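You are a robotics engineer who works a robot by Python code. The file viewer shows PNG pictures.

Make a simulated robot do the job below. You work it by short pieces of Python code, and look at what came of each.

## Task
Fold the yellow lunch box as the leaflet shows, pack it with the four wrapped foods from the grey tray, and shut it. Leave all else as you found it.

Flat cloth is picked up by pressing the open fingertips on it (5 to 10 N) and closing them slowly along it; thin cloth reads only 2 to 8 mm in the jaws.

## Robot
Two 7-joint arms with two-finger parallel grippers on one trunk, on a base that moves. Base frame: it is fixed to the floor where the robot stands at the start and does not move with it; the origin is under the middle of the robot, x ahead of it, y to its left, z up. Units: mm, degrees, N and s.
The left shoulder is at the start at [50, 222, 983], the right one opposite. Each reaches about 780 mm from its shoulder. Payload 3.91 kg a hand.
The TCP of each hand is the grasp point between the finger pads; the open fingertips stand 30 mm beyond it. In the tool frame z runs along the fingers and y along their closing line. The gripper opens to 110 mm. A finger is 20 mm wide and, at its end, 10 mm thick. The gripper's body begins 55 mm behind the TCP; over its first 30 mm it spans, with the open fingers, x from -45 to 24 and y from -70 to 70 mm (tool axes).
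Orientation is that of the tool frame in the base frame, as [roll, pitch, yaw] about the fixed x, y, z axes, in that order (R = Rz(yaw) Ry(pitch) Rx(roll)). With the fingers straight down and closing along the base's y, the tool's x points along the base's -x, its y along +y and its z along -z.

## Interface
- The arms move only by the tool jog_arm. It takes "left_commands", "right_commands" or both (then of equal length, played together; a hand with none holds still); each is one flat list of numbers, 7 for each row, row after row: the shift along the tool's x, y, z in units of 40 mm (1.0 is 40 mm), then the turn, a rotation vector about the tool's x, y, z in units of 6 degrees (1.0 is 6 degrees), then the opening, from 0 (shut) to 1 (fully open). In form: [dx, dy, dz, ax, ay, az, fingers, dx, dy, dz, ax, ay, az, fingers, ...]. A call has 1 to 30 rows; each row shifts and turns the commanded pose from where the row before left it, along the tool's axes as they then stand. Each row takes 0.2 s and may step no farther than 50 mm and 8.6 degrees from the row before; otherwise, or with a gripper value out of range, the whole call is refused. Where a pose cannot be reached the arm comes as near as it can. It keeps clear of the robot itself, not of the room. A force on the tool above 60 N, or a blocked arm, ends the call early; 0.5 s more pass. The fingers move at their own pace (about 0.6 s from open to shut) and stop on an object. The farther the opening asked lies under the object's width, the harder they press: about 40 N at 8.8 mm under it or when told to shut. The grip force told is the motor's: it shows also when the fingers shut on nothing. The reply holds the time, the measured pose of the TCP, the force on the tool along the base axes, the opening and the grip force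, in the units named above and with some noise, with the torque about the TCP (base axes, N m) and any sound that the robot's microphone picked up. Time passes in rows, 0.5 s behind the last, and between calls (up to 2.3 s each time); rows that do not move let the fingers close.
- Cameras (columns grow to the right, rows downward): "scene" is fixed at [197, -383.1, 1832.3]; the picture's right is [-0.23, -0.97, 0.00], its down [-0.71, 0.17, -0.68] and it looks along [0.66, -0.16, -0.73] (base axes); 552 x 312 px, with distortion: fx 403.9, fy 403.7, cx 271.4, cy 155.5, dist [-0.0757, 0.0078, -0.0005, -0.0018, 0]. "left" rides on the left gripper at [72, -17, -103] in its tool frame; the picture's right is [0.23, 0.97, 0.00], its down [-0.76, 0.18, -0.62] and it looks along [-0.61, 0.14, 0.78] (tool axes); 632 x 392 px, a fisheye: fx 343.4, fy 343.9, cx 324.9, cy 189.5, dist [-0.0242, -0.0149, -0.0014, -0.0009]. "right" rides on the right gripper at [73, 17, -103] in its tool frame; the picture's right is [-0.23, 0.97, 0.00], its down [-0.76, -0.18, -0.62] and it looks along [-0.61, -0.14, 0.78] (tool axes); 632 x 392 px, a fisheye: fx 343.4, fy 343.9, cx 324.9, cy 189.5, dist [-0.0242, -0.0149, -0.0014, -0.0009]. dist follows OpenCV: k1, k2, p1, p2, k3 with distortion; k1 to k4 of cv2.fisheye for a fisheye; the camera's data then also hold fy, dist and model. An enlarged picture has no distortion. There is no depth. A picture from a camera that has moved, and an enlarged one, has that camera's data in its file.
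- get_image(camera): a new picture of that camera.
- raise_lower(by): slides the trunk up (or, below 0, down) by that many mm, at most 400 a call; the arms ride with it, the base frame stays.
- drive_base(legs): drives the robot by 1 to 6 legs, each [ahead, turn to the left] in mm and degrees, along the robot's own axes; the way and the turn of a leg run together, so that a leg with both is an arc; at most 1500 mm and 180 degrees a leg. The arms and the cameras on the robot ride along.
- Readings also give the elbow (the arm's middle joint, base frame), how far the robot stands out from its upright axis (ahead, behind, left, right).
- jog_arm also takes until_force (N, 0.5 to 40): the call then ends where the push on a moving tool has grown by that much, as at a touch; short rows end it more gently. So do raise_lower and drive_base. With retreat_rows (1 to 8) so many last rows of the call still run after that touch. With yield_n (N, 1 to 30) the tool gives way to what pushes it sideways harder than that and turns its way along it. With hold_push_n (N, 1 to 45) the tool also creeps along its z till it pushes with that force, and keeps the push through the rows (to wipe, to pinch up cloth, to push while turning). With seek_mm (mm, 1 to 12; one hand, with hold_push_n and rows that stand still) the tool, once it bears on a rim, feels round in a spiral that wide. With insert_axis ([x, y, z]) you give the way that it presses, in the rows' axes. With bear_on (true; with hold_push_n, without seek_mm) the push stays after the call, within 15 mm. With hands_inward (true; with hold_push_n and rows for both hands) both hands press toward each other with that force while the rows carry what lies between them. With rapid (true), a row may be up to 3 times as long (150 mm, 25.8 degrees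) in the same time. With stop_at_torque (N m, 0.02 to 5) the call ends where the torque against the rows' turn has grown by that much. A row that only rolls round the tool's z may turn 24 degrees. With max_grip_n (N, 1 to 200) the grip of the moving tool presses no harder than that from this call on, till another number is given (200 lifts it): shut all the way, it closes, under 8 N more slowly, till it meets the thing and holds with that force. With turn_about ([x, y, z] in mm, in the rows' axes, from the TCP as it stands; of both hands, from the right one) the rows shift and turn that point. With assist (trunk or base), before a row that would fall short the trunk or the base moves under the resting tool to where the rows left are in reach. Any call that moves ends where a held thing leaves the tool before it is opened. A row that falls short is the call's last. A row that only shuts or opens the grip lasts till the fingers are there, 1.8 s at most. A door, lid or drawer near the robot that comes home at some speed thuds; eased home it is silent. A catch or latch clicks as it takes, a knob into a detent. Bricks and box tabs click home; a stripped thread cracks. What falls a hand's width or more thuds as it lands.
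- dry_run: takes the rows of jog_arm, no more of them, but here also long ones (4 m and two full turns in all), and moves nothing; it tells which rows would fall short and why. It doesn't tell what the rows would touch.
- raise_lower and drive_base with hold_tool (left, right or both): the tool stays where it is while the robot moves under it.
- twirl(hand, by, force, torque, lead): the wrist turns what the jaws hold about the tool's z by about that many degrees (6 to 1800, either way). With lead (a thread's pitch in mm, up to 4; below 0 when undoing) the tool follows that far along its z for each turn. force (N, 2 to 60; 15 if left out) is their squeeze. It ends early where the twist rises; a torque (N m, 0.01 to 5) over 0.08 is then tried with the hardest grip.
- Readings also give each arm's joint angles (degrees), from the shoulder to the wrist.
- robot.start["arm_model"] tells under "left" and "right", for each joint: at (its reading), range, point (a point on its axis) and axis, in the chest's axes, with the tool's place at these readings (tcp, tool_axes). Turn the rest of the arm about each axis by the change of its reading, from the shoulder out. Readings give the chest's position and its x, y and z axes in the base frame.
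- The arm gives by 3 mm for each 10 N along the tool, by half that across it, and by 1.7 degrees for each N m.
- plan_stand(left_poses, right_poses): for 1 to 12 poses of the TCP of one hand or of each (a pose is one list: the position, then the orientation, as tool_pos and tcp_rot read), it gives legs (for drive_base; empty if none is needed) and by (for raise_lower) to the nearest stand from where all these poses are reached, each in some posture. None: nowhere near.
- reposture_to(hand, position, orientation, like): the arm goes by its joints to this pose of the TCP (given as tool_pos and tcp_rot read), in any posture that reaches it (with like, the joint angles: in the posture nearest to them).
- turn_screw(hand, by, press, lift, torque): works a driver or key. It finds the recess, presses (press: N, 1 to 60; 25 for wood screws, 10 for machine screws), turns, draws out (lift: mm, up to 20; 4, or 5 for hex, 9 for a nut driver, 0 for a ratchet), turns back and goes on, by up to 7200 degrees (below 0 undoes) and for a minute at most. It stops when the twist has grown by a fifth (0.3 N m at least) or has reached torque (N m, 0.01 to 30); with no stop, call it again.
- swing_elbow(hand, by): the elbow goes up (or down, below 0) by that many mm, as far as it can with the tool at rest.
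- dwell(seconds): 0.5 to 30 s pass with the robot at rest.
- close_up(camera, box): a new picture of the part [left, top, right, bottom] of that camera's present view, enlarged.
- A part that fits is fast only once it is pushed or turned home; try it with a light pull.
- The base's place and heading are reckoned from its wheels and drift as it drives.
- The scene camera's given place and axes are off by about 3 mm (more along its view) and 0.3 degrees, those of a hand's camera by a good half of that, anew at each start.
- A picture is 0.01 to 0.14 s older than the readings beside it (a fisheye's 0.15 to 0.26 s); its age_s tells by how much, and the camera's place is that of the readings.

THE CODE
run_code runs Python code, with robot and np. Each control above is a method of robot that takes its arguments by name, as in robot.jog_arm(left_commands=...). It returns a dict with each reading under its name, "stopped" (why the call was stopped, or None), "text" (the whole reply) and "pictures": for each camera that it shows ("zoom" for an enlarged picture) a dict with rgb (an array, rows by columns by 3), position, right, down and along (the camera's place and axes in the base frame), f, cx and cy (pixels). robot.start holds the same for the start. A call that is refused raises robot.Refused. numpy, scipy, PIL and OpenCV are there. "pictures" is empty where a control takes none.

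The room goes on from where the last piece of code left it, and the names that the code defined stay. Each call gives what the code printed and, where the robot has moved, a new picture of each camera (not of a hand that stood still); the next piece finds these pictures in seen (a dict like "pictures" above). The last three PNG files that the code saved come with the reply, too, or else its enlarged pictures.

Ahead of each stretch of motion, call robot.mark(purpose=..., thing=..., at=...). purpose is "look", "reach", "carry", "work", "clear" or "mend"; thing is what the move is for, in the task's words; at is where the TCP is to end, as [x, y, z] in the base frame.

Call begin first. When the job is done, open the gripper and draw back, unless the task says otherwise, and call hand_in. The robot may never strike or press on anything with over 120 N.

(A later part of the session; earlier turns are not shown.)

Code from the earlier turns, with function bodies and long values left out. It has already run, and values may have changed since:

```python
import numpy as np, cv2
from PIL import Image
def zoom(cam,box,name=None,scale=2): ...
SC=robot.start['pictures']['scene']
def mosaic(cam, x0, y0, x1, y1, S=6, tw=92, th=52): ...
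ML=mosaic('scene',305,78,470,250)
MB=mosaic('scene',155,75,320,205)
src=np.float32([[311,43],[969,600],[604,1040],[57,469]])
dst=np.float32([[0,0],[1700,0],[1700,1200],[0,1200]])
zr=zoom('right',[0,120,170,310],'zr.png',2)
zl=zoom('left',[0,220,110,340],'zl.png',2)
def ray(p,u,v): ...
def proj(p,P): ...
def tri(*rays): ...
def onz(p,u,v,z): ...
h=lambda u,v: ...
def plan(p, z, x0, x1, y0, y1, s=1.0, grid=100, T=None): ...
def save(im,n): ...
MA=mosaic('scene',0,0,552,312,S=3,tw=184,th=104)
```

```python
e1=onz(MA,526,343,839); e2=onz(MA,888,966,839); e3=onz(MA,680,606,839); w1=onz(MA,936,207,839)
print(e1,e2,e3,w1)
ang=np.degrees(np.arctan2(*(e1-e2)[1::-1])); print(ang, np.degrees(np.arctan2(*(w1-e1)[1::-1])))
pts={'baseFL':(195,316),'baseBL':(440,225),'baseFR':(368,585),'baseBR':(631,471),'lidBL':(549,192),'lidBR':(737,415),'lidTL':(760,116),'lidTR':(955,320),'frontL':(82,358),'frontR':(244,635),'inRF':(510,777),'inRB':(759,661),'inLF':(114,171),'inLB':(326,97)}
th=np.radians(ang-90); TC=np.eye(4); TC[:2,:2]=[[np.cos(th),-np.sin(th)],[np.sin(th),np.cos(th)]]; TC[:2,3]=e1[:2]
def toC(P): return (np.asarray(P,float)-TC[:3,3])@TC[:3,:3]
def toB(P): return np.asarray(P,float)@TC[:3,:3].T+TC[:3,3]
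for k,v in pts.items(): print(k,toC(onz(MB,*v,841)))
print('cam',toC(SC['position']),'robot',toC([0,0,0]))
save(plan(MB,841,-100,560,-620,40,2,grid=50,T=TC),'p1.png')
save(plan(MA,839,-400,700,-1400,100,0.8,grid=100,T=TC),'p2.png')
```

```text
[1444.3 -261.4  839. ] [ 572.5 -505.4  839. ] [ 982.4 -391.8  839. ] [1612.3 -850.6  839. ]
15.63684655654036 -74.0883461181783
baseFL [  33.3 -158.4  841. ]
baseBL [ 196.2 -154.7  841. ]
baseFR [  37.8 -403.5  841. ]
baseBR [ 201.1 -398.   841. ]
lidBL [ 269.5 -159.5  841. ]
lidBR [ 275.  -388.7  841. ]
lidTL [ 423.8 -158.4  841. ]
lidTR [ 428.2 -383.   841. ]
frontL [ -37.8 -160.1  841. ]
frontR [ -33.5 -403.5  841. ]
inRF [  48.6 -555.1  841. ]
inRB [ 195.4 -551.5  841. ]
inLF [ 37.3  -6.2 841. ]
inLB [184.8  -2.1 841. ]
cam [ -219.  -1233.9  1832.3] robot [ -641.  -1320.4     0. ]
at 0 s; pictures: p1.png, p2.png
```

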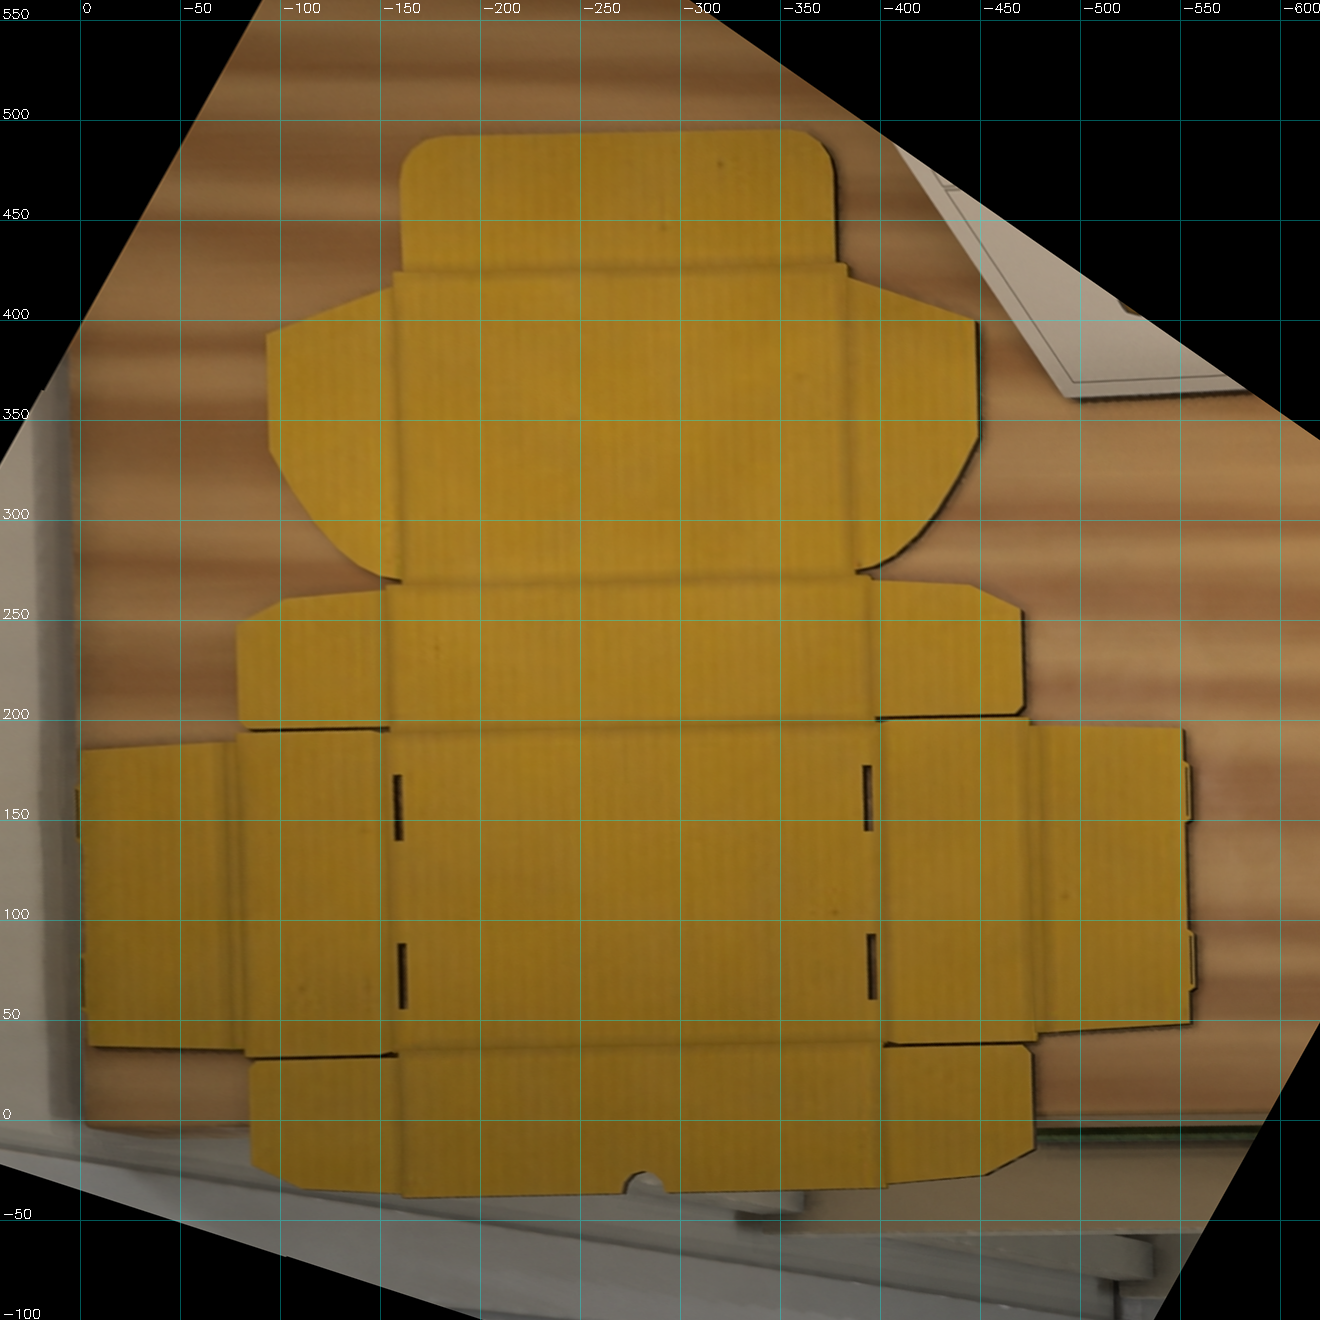

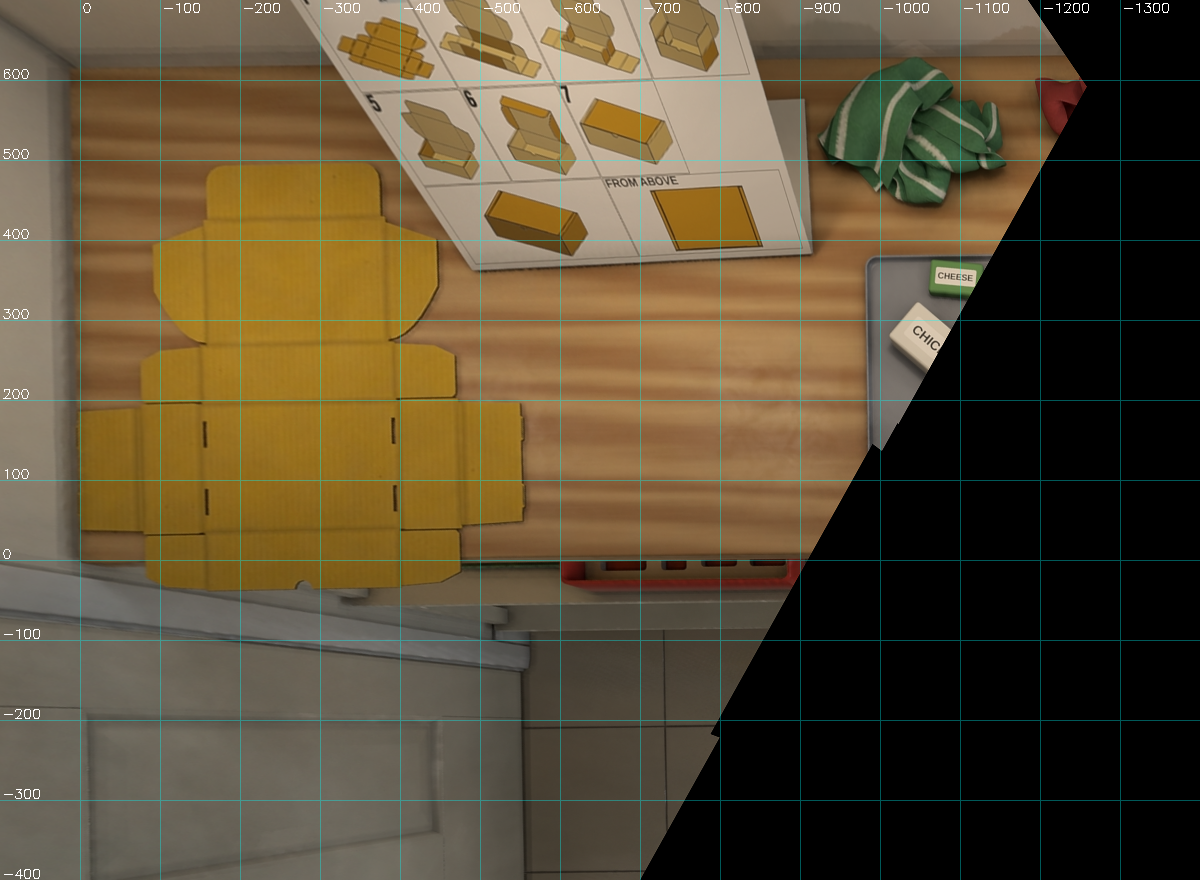

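```python
SP=robot.start['pictures']
a=plan(SP['left'],0,-2000,600,-2200,300,0.4,grid=200,T=TC)
b=plan(SP['right'],0,-2000,600,-2200,300,0.4,grid=200,T=TC)
c=plan(MA,0,-2000,600,-2200,300,0.4,grid=200,T=TC)
save(np.hstack([a,b]),'p1.png'); save(c,'p2.png')
im=np.vstack([cv2.resize(SP['left']['rgb'],None,fx=2,fy=2,interpolation=cv2.INTER_CUBIC),cv2.resize(SP['right']['rgb'],None,fx=2,fy=2,interpolation=cv2.INTER_CUBIC)])
save(im,'p3.png')
```

```text
at 0 s; pictures: p1.png, p2.png, p3.png
```

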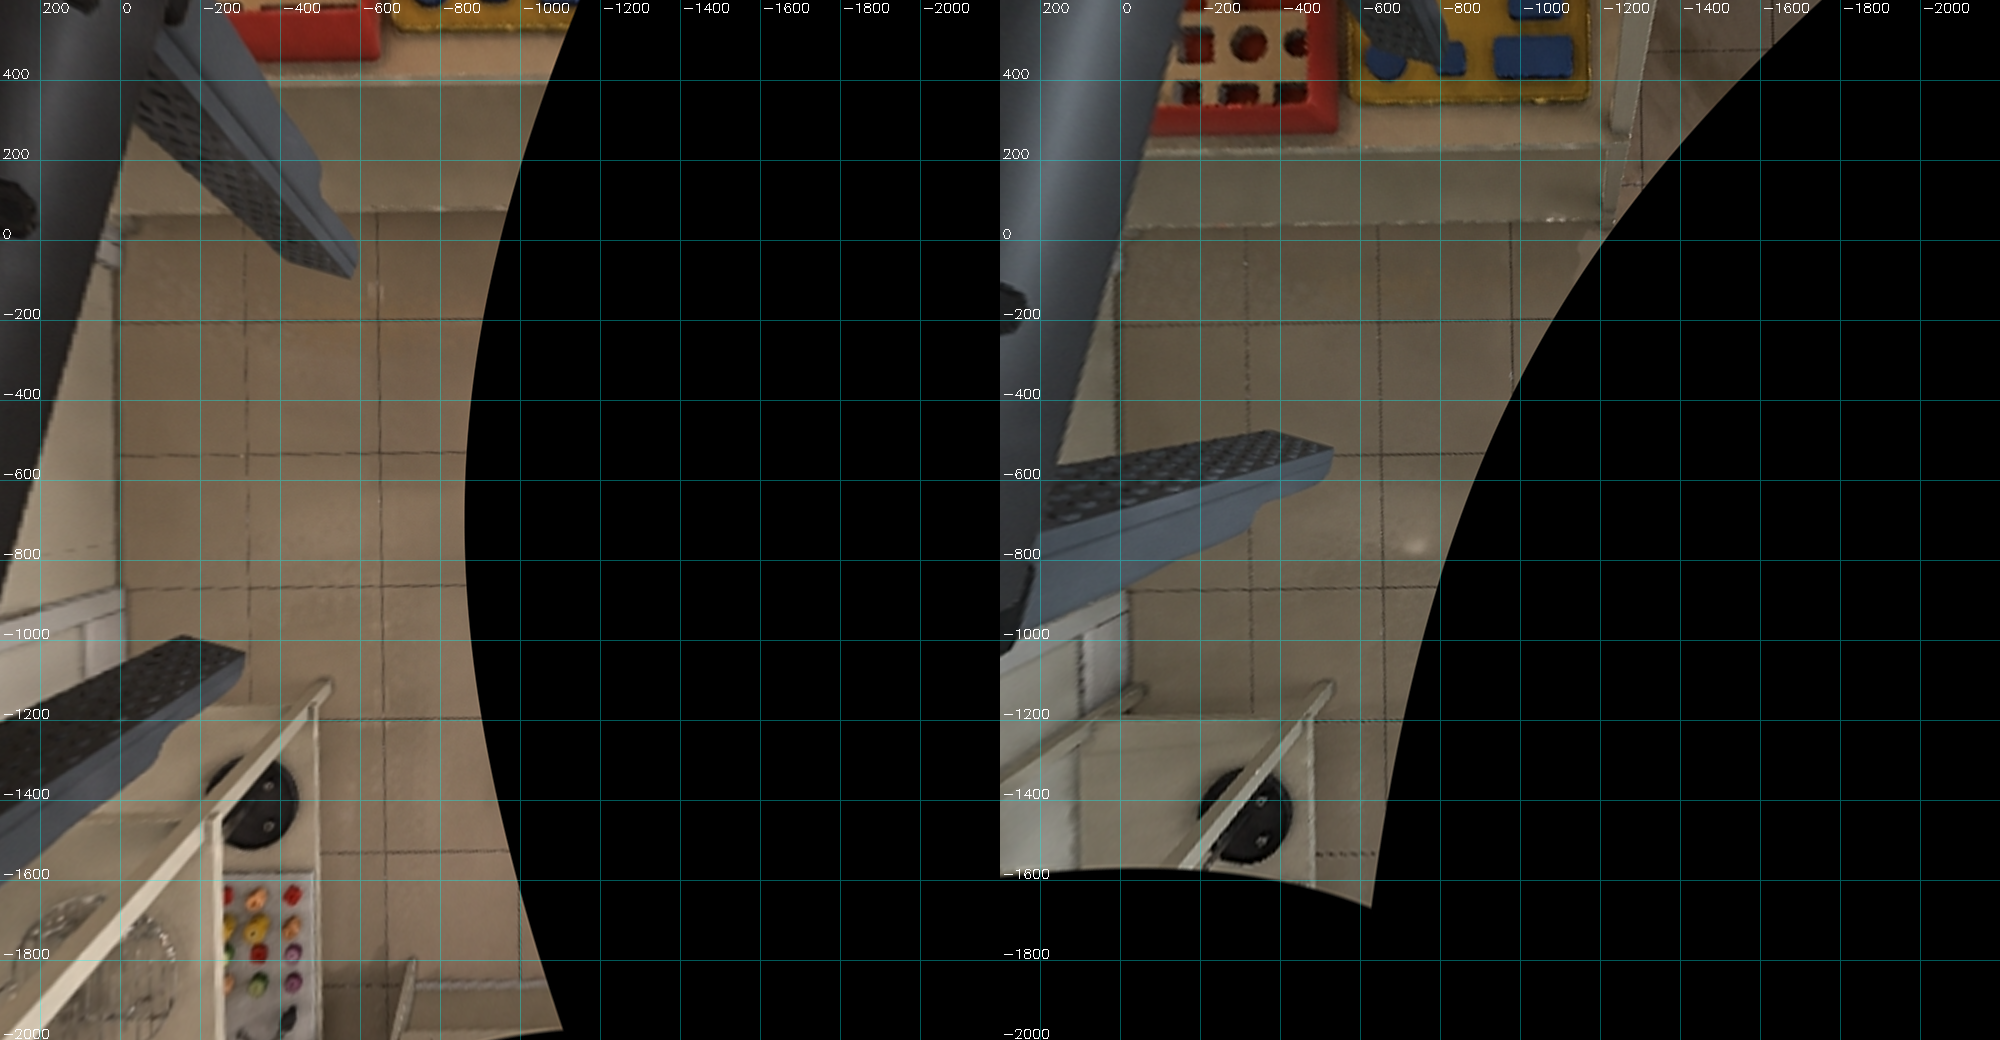

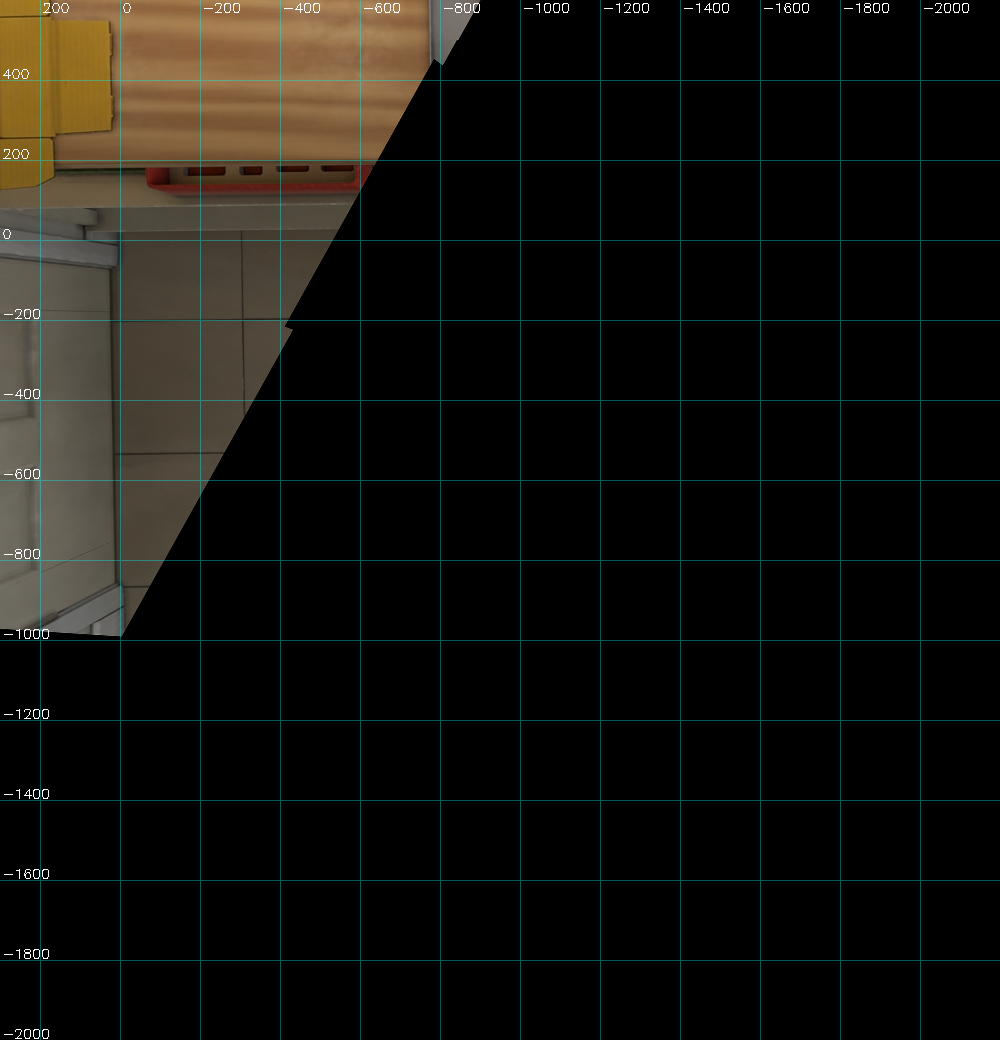

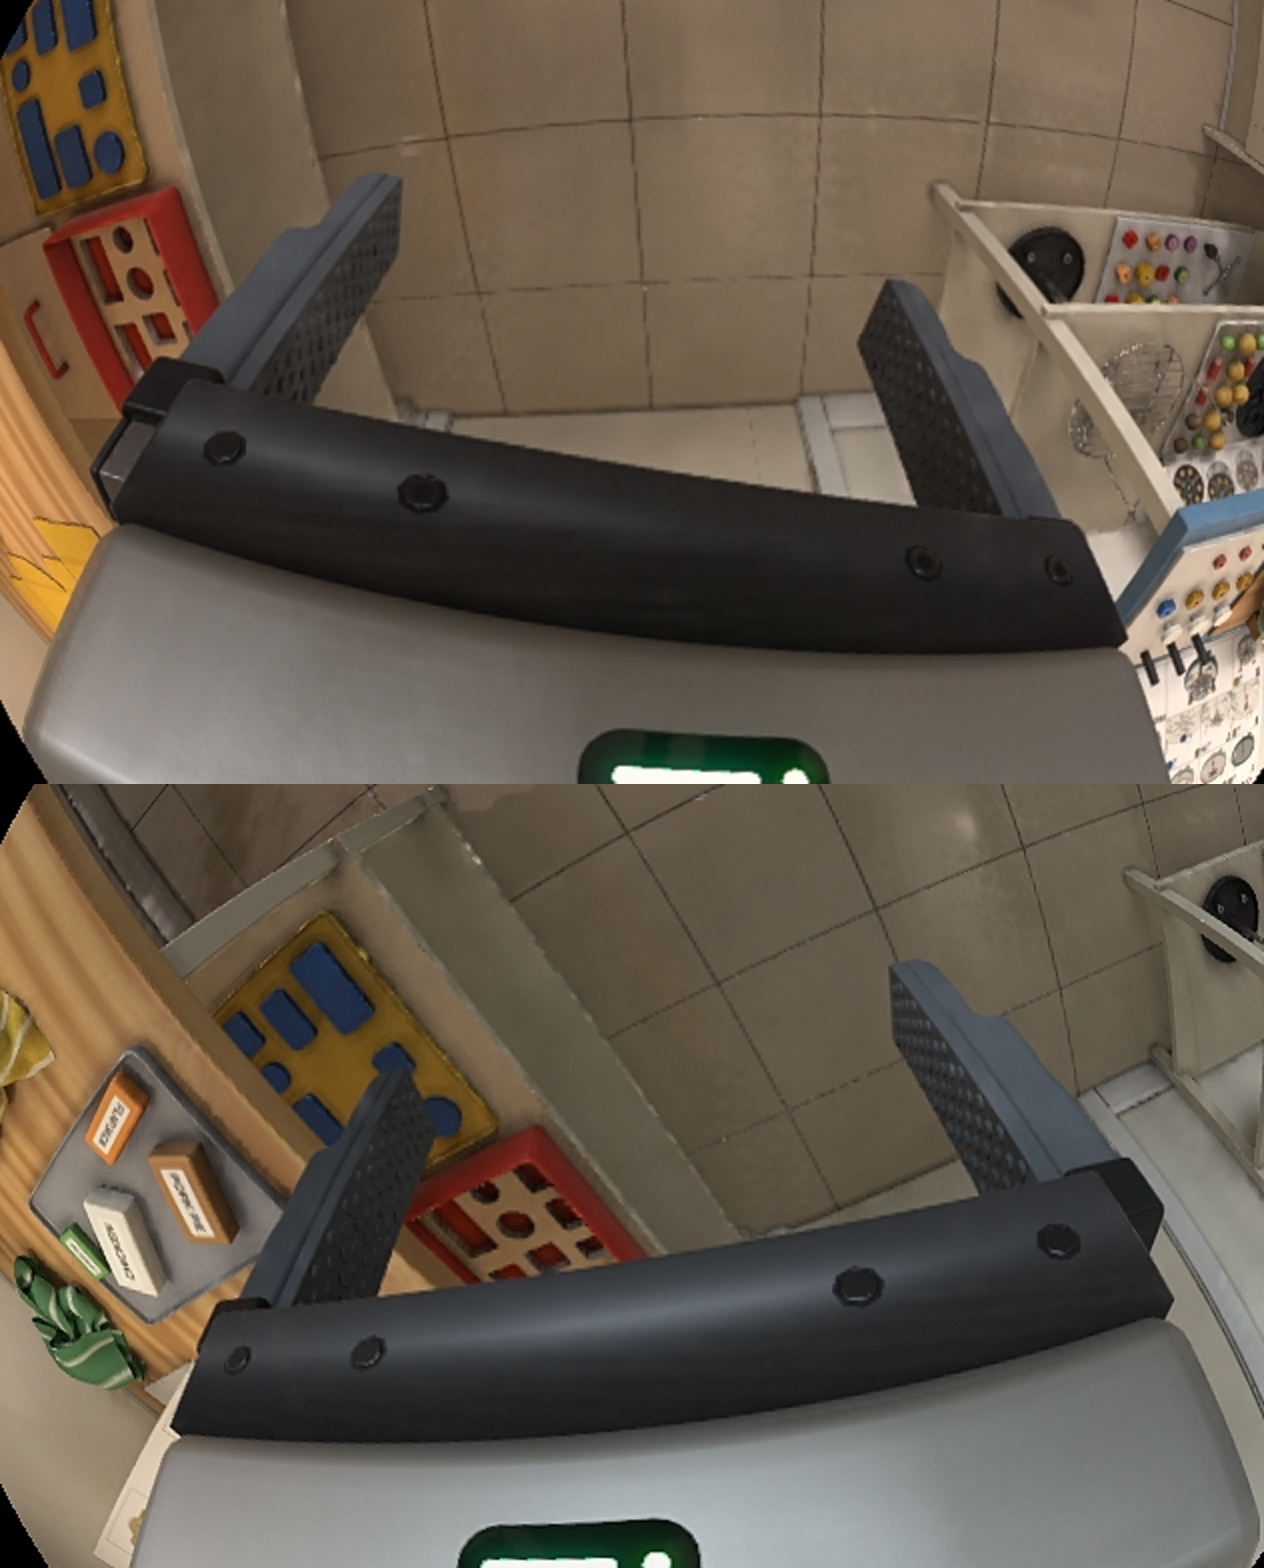

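```python
from scipy.spatial.transform import Rotation as Rot, Slerp
def onplaneC(p,u,v,ax,val):
    o,d=ray(p,u,v); o=toC(o); d=d@TC[:3,:3]; return o+d*(val-o[ax])/d[ax]
print('plate',onplaneC(MA,370,257,1,18),'handle',onplaneC(MA,380,275,1,-40),onplaneC(MA,275,312,1,-40))
print('cab corner on wall',onplaneC(MA,807,20,1,8),onplaneC(MA,941,136,1,8), 'wallcorner',onplaneC(MA,941,136,0,625))
for X in (270,300,330): print(X,onplaneC(MA,807,20,0,X),onplaneC(MA,1739,808,0,X))
print('leaf top', onplaneC(MA,1107,275,1,-485))
AM=robot.start['arm_model']
def fk(side,q):
    m=AM[side]; T=np.eye(4); Ts=[]
    for i in range(7):
        a=np.array(m['axis'][i]);a=a/np.linalg.norm(a); p=np.array(m['point'][i]); R=Rot.from_rotvec(a*np.radians(q[i]-m['at'][i])).as_matrix()
        Ts.append((T[:3,:3]@p+T[:3,3],T[:3,:3]@a))
        M=np.eye(4);M[:3,:3]=R;M[:3,3]=p-R@p; T=T@M
    return T[:3,:3]@np.array(m['tcp'])+T[:3,3], T[:3,:3]@np.array(m['tool_axes']).T, Ts
for s in ('left','right'):
    p,R,Ts=fk(s,np.zeros(7)); print(s,p,np.round(R,2).tolist()); 
    for t in Ts: print(t[0],np.round(t[1],2).tolist())
r=robot.dry_run(left_commands=[0,0,0.5,0,0,0,1]); print(r)
```

```text
plate [-142.5   18.  1010.2] handle [-142.5  -40.  1023.1] [-256.5  -40.  1016.1]
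cab corner on wall [ 415.7    8.  1160.6] [617.2   8.  948.6] wallcorner [625.   19.5 940.4]
270 [ 270.  -277.  1314.8] [  270.  -1194.5  1327. ]
300 [ 300.  -218.3 1283. ] [  300. -1192.  1296.]
330 [ 330.  -159.6 1251.3] [  330.  -1189.6  1265. ]
leaf top [ 498.9 -485.  1079.9]
left [  50.   222.4 -775.6] [[-1.0, -0.0, 0.0], [-0.0, 1.0, -0.0], [-0.0, -0.0, -1.0]]
[ 50.  157.8   0. ] [0.0, -1.0, 0.0]
[ 50.  222.2   0. ] [1.0, 0.0, -0.0]
[ 50.  222.2 -89.3] [-0.0, -0.0, 1.0]
[  70.   222.3 -297.6] [0.0, -1.0, -0.0]
[  50.   222.3 -389.7] [-0.0, 0.0, 1.0]
[  50.   222.3 -585.6] [0.0, -1.0, 0.0]
[  50.   222.3 -640.6] [-0.0, 0.0, 1.0]
right [  49.6 -222.1 -775.5] [[-1.0, -0.0, -0.0], [-0.0, 1.0, 0.0], [0.0, 0.0, -1.0]]
[  50.  -157.8    0. ] [0.0, -1.0, 0.0]
[  50.  -222.2    0. ] [-1.0, 0.0, 0.0]
[  50.  -222.2  -89.3] [-0.0, -0.0, -1.0]
[  70.  -222.2 -297.6] [0.0, -1.0, -0.0]
[  49.9 -222.2 -389.8] [-0.0, 0.0, -1.0]
[  49.8 -222.2 -585.5] [0.0, -1.0, -0.0]
[  49.7 -222.2 -640.5] [-0.0, 0.0, -1.0]
{'stopped': None, 'text': 'every row is in reach', 'every row is in reach': '', 'pictures': {}}
at 0 s; pictures: scene
```

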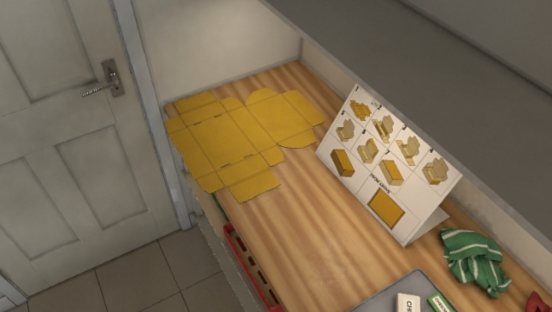

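```python
from scipy.optimize import fsolve
def sim_legs(s,legs):
    x,y,hd=s
    for L,t in legs:
        for i in range(200):
            hm=np.radians(hd+t/400); x+=L/200*np.cos(hm); y+=L/200*np.sin(hm); hd+=t/200
    return np.array([x,y,hd])
thC=np.degrees(th)
s0=[*toC([-0.6,2.9,0])[:2],0.2-thC]; print(s0)
t1=30; t2=-(s0[2]+t1)
f=lambda v: sim_legs(s0,[[v[0],t1],[v[1],t2]])[:2]-[-385,-645]
v=fsolve(f,[400,450]); legs=[[float(v[0]),t1],[float(v[1]),float(t2)]]; print(legs)
robot.mark(purpose='reach',thing='yellow lunch box',at=toB([15,-596,1058]).tolist())
r=robot.drive_base(legs=legs); print(r['text'])
```

```text
[np.float64(-644.0025606705759), np.float64(-1320.1840815158996), np.float64(74.56315344345964)]
[[347.6523293288406, 30], [483.4201517841022, -104.56315344345964]]
time: 6.6
left_tool_pos: [905.1, -428.7, 1058.2]
left_tcp_rot: [-179.9, -0.1, 107.3]
left_force: [0.9, -0.5, 1.2]
left_torque: [-0.03, -0.02, 0.0]
left_opening: 110.0
left_gripper_force: 0.2
left_joint angles: [116.4, 17.0, -74.5, 81.1, 113.8, -115.2, 73.0]
left_elbow: [1108.1, -270.0, 1117.3]
right_tool_pos: [578.5, -432.8, 1081.5]
right_tcp_rot: [180.0, 0.0, 107.3]
right_force: [0.7, 0.5, 0.3]
right_torque: [0.0, 0.03, 0.05]
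right_opening: 110.0
right_gripper_force: 0.0
right_joint angles: [-7.9, 131.4, 45.0, 104.9, -40.0, 104.2, -138.3]
right_elbow: [347.2, -280.4, 1184.9]
trunk travel left (down, up): [-225.0, 257.0]
robot x, y, heading: [737.9, -60.7, -72.8]
stands out: [445.0, 293.0, 359.0, 511.0]
chest position: [737.1, -60.7, 982.7]
chest axes: [[0.2964, -0.9551, 0.0002], [0.9551, 0.2964, 0.0], [0.0, 0.0002, 1.0]]
cut short: leg 2
at 7 s; pictures: scene, right, left
```

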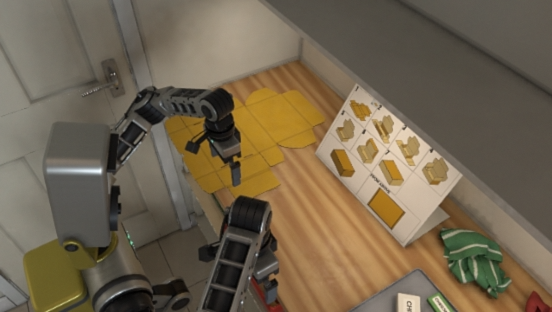

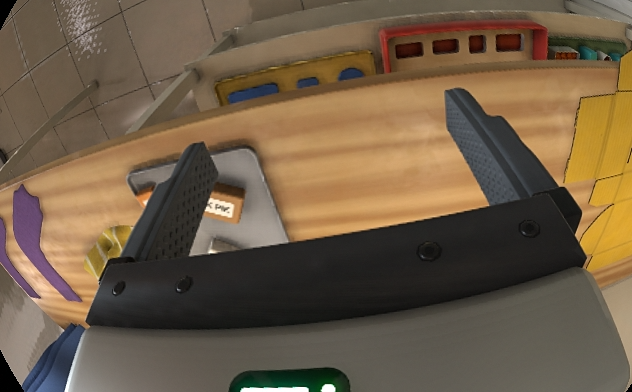

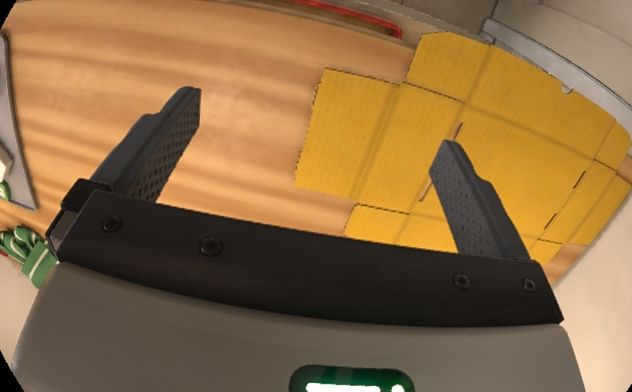

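```python
print(r['stopped'], toC([*r['robot x, y, heading'][:2],0]), r['robot x, y, heading'][2]-thC)
P1=dict(seen)
a=plan(seen['left'],841,-100,300,-700,40,1.6,grid=50,T=TC)
save(a,'p1.png')
save(plan(seen['right'],839,-100,500,-1500,-400,1.1,grid=100,T=TC),'p2.png')
zoom('scene',[0,80,300,312],'p3.png',2.5)
```

```text
None [-383.7 -626.2    0. ] 1.5631534434596404
at 7 s; pictures: p1.png, p2.png, p3.png
```

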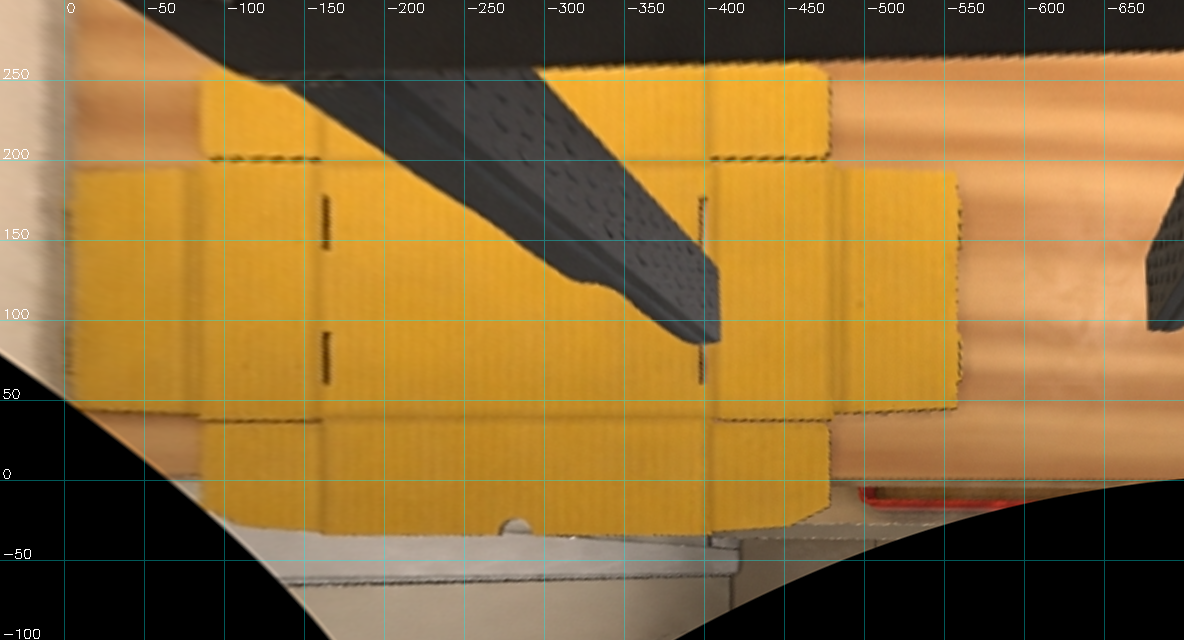

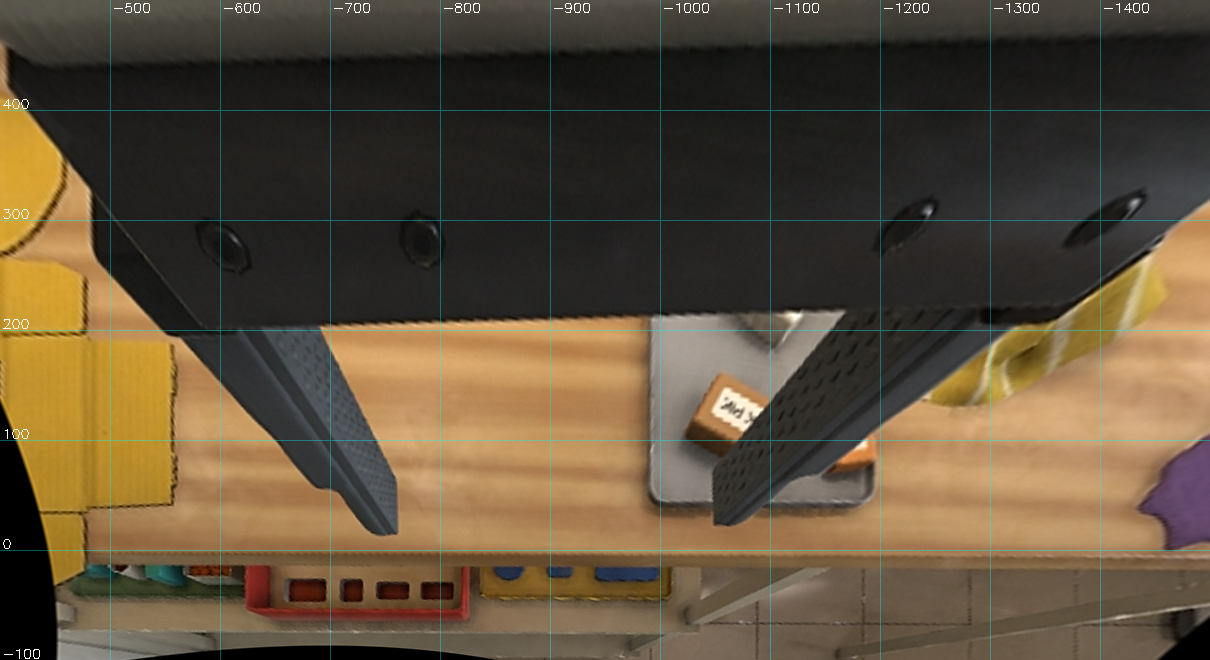

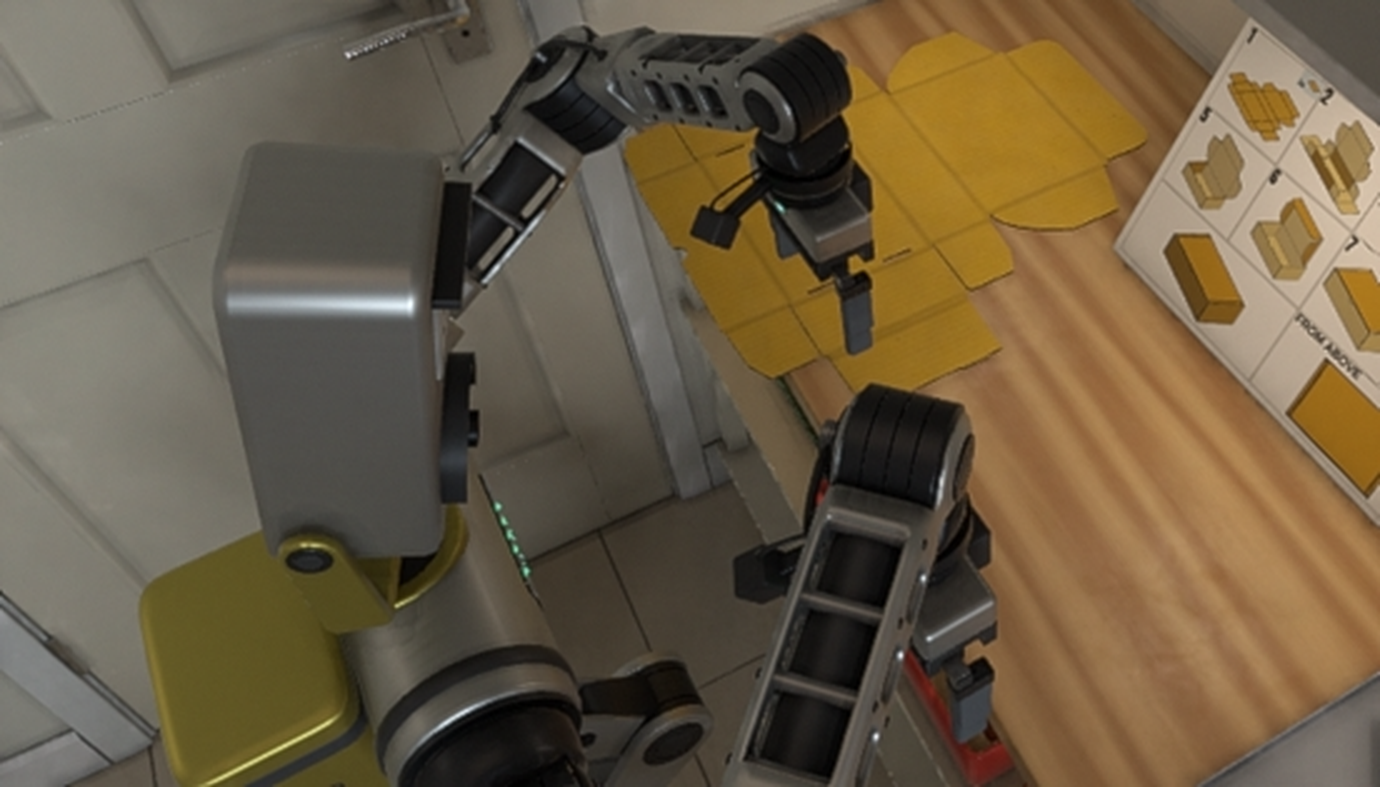

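```python
def planz(cam,z,x0,x1,y0,y1,s=2.0,grid=50,T=None,tile=150,base=None):
    """plan view put together from enlarged pictures of cam"""
    p=base if base is not None else robot.get_image(camera=cam)['pictures'][cam]
    H=int((x1-x0)*s);W=int((y1-y0)*s)
    X=x1-(np.arange(H)+.5)/s; Y=y1-(np.arange(W)+.5)/s
    P=np.stack(np.broadcast_arrays(X[:,None],Y[None,:],z),-1).astype(float)
    if T is not None: P=P@T[:3,:3].T+T[:3,3]
    uv=proj(p,P); h,w=p['rgb'].shape[:2]
    ok=(uv[...,0]>=0)&(uv[...,0]<w)&(uv[...,1]>=0)&(uv[...,1]<h)
    im=np.zeros((H,W,3),np.uint8); tw=tile; tt=int(tile*h/w)
    for v in range(0,h,tt):
        for u in range(0,w,tw):
            m=ok&(uv[...,0]>=u)&(uv[...,0]<u+tw)&(uv[...,1]>=v)&(uv[...,1]<v+tt)
            if m.sum()<20: continue
            zz=zoom(cam,[max(u-3,0),max(v-3,0),min(u+tw+3,w),min(v+tt+3,h)])
            q=proj(zz,P).astype(np.float32); t=cv2.remap(zz['rgb'],q[...,0],q[...,1],cv2.INTER_CUBIC); im[m]=t[m]
    if grid:
        ov=im.copy()
        for x in np.arange(np.ceil(x0/grid)*grid,x1,grid):
            r_=int((x1-x)*s); cv2.line(ov,(0,r_),(W,r_),(0,255,255),1)
            for q in (im,ov): cv2.putText(q,str(int(x)),(2,r_-2),0,0.45,(255,255,255),1)
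        for y in np.arange(np.ceil(y0/grid)*grid,y1,grid):
            c=int((y1-y)*s); cv2.line(ov,(c,0),(c,H),(0,255,255),1)
            for q in (im,ov): cv2.putText(q,str(int(y)),(c+2,12),0,0.45,(255,255,255),1)
        im=cv2.addWeighted(im,0.7,ov,0.3,0)
    return im
save(planz('left',841,-60,280,-580,20,3,T=TC,tile=110),'p1.png')
ZA=zoom('left',[285,50,400,200],'p2.png',2)
```

```text
at 7 s; pictures: p1.png, p2.png
```

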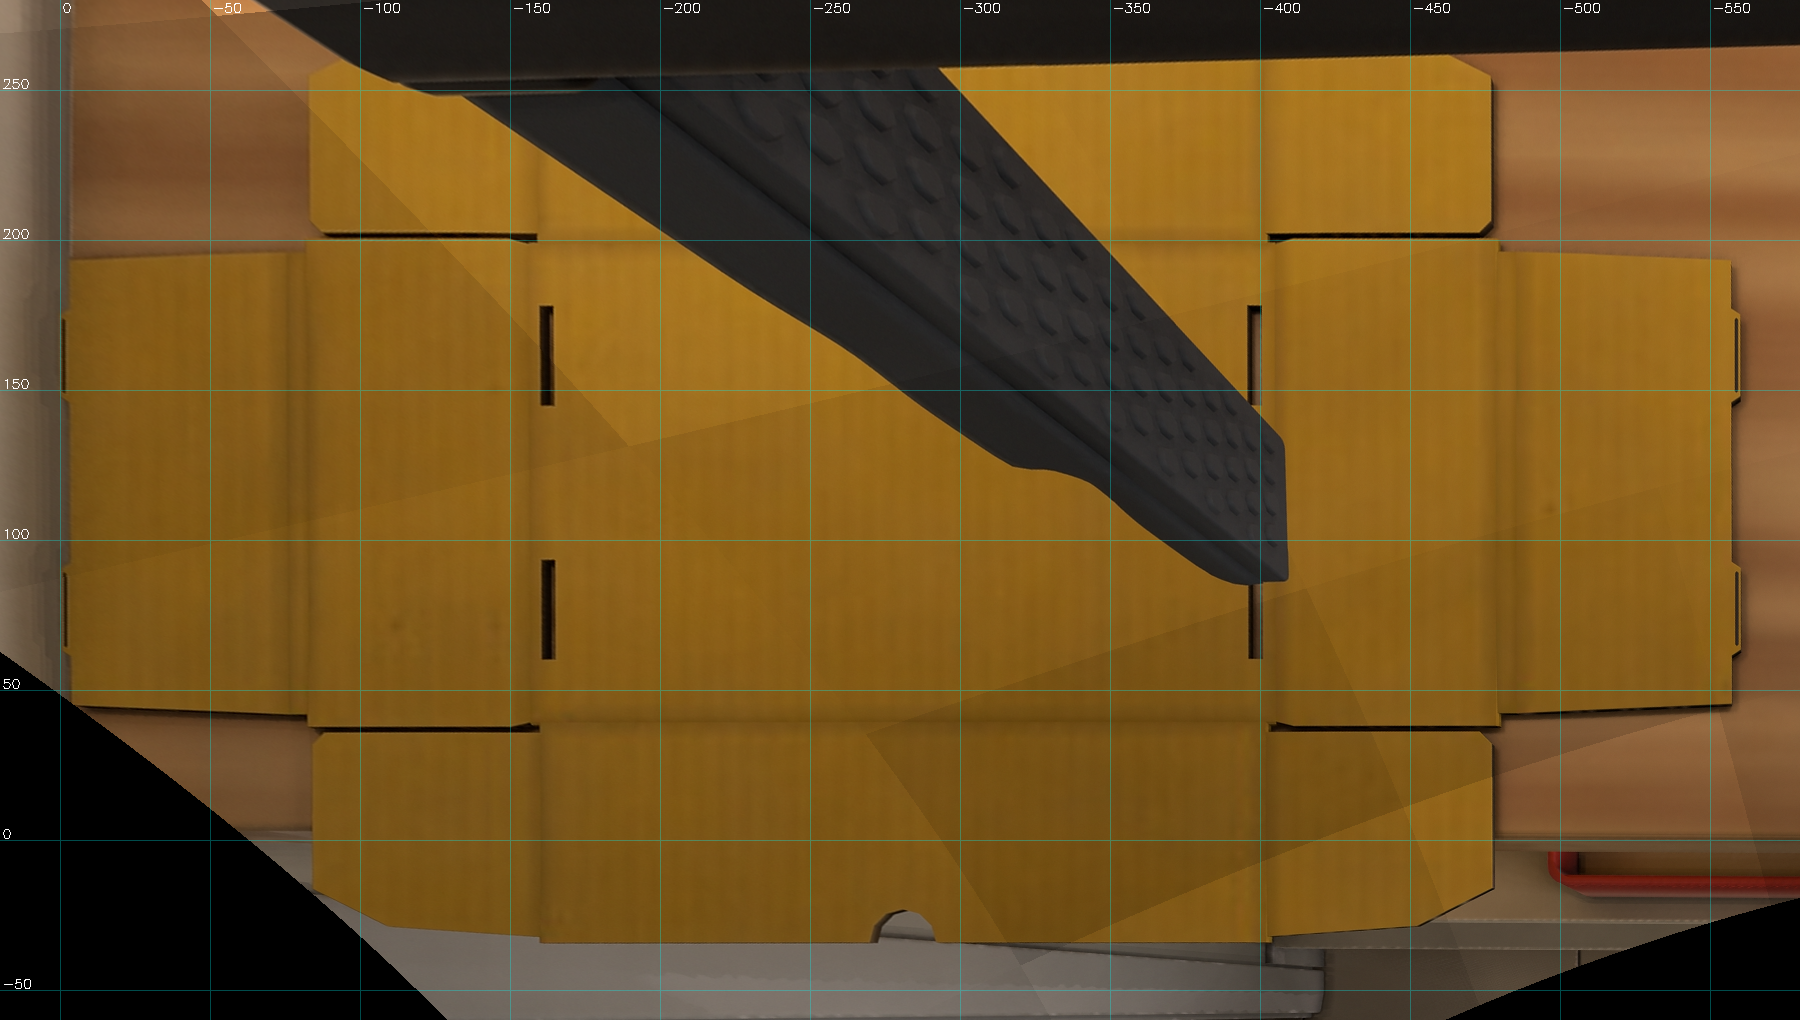

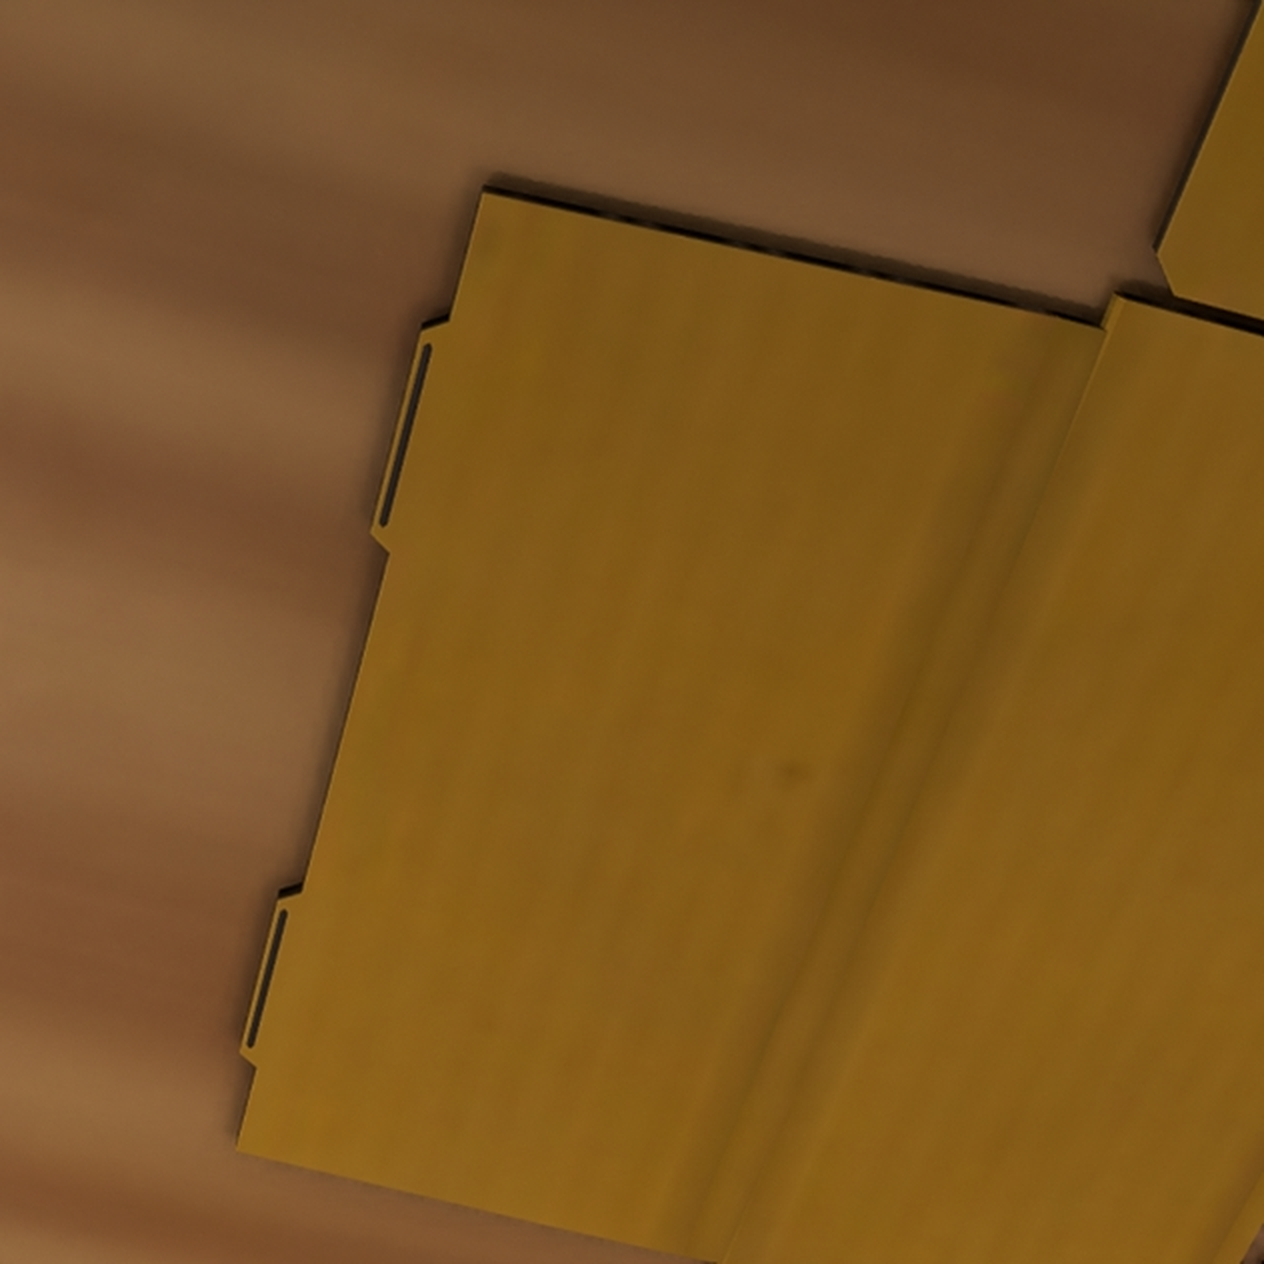

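```python
from scipy.optimize import least_squares
RC=TC[:3,:3]
ST={'r':r}
def Rrpy(a): return Rot.from_euler('xyz',a,degrees=True).as_matrix()
def rot(ax,deg):
    ax={'x':[1,0,0],'y':[0,1,0],'z':[0,0,1]}.get(ax,ax) if isinstance(ax,str) else ax
    ax=np.array(ax,float); return Rot.from_rotvec(ax/np.linalg.norm(ax)*np.radians(deg)).as_matrix()
def meas(s,rr=None):
    rr=rr or ST['r']; return toC(rr[s+'_tool_pos']), RC.T@Rrpy(rr[s+'_tcp_rot'])
def Rzx(z,x):
    z=np.array(z,float); z/=np.linalg.norm(z); x=np.array(x,float); x=x-z*(x@z); x/=np.linalg.norm(x); return np.stack([x,np.cross(z,x),z],1)
def chest(dz=0,dx=0):
    rr=ST['r']; A=RC.T@np.array(rr['chest axes']).T; return toC(rr['chest position'])+[dx,0,dz], A
def fkC(s,q,ch=None):
    c,A=ch or chest(); p,R,Ts=fk(s,q); return A@p+c,A@R,[A@t[0]+c for t in Ts]
def ik(s,p,R,q0,ch=None,elbow=None,w=0.02):
    rg=np.array(AM[s]['range']); q0=np.clip(q0,rg[:,0]+.01,rg[:,1]-.01)
    def f(q):
        pp,RR,J=fkC(s,q,ch); e=np.r_[pp-p,Rot.from_matrix(RR@R.T).as_rotvec()*200,(q-q0)*w]
        if elbow is not None: e=np.r_[e,(J[3]-elbow)*0.01]
        return e
    o=least_squares(f,q0,bounds=(rg[:,0],rg[:,1])); pp,RR,J=fkC(s,o.x,ch)
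    return o.x,np.linalg.norm(o.fun[:6]),J
def allik(s,p,R,ch=None,n=40,seed=0):
    rg=np.array(AM[s]['range']); g=np.random.default_rng(seed); out=[]
    for i in range(n):
        q,e,J=ik(s,p,R,g.uniform(rg[:,0],rg[:,1]),ch,w=0.001)
        if e<1: out.append((q,J[3]))
    return out
print(chest(), meas('left'), fkC('left',r['left_joint angles'])[:2], toC(r['left_elbow']))
ZT=839.3
Rh=Rzx([1,0,0],[0,1,0])
for dz in (0,150):
    print('dz',dz)
    o=allik('left',np.array([-38,-330,840.]),Rh,chest(dz),n=25)
    for q,e in sorted(o,key=lambda a:a[0][0]): print(np.round(q),np.round(e))
```

```text
(array([-383.9, -626.9,  982.7]), array([[ 1., -0., -0.],
       [ 0.,  1.,  0.],
       [ 0.,  0.,  1.]])) (array([  15.7, -564.3, 1058.2]), array([[-1., -0., -0.],
       [-0.,  1., -0.],
       [ 0., -0., -1.]])) (array([  14.5, -565.6, 1056.6]), array([[-1., -0., -0.],
       [-0.,  1., -0.],
       [ 0., -0., -1.]])) [ -82.4 -326.1 1117.3]
dz 0
dz 150
[ -40.   18.    4.  121. -137.  -10.   64.] [-509. -314.  904.]
[-40.  14.   6. 121.  18.   8. -93.] [-511. -333.  898.]
[ -40.   14.    7.  121. -164.   -8.   89.] [-511. -335.  898.]
[-40.  13.   7. 121.   9.   8. -84.] [-511. -339.  897.]
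[-39.   7.  10. 121. -34.   9. -44.] [-510. -366.  890.]
[ 11.  71. -78. 121. -76. -72.  38.] [-322. -127. 1022.]
[  38.   71. -109.  121.  -72.  -80.   40.] [-282. -127. 1038.]
[  54.   68. -128.  121.  -69.  -87.   43.] [-251. -132. 1048.]
[  69.   61. -147.  121.  -63.  -96.   47.] [-209. -145. 1061.]
[  69.   61. -147.  121.  117.   96. -133.] [-209. -145. 1061.]
[ 154.  119.  147.  121.   96.   54. -146.] [-401. -151.  986.]
[ 170.  112.  126.  121.  100.   64. -144.] [-358. -134. 1007.]
at 7 s; pictures: none, as the robot has not moved
```

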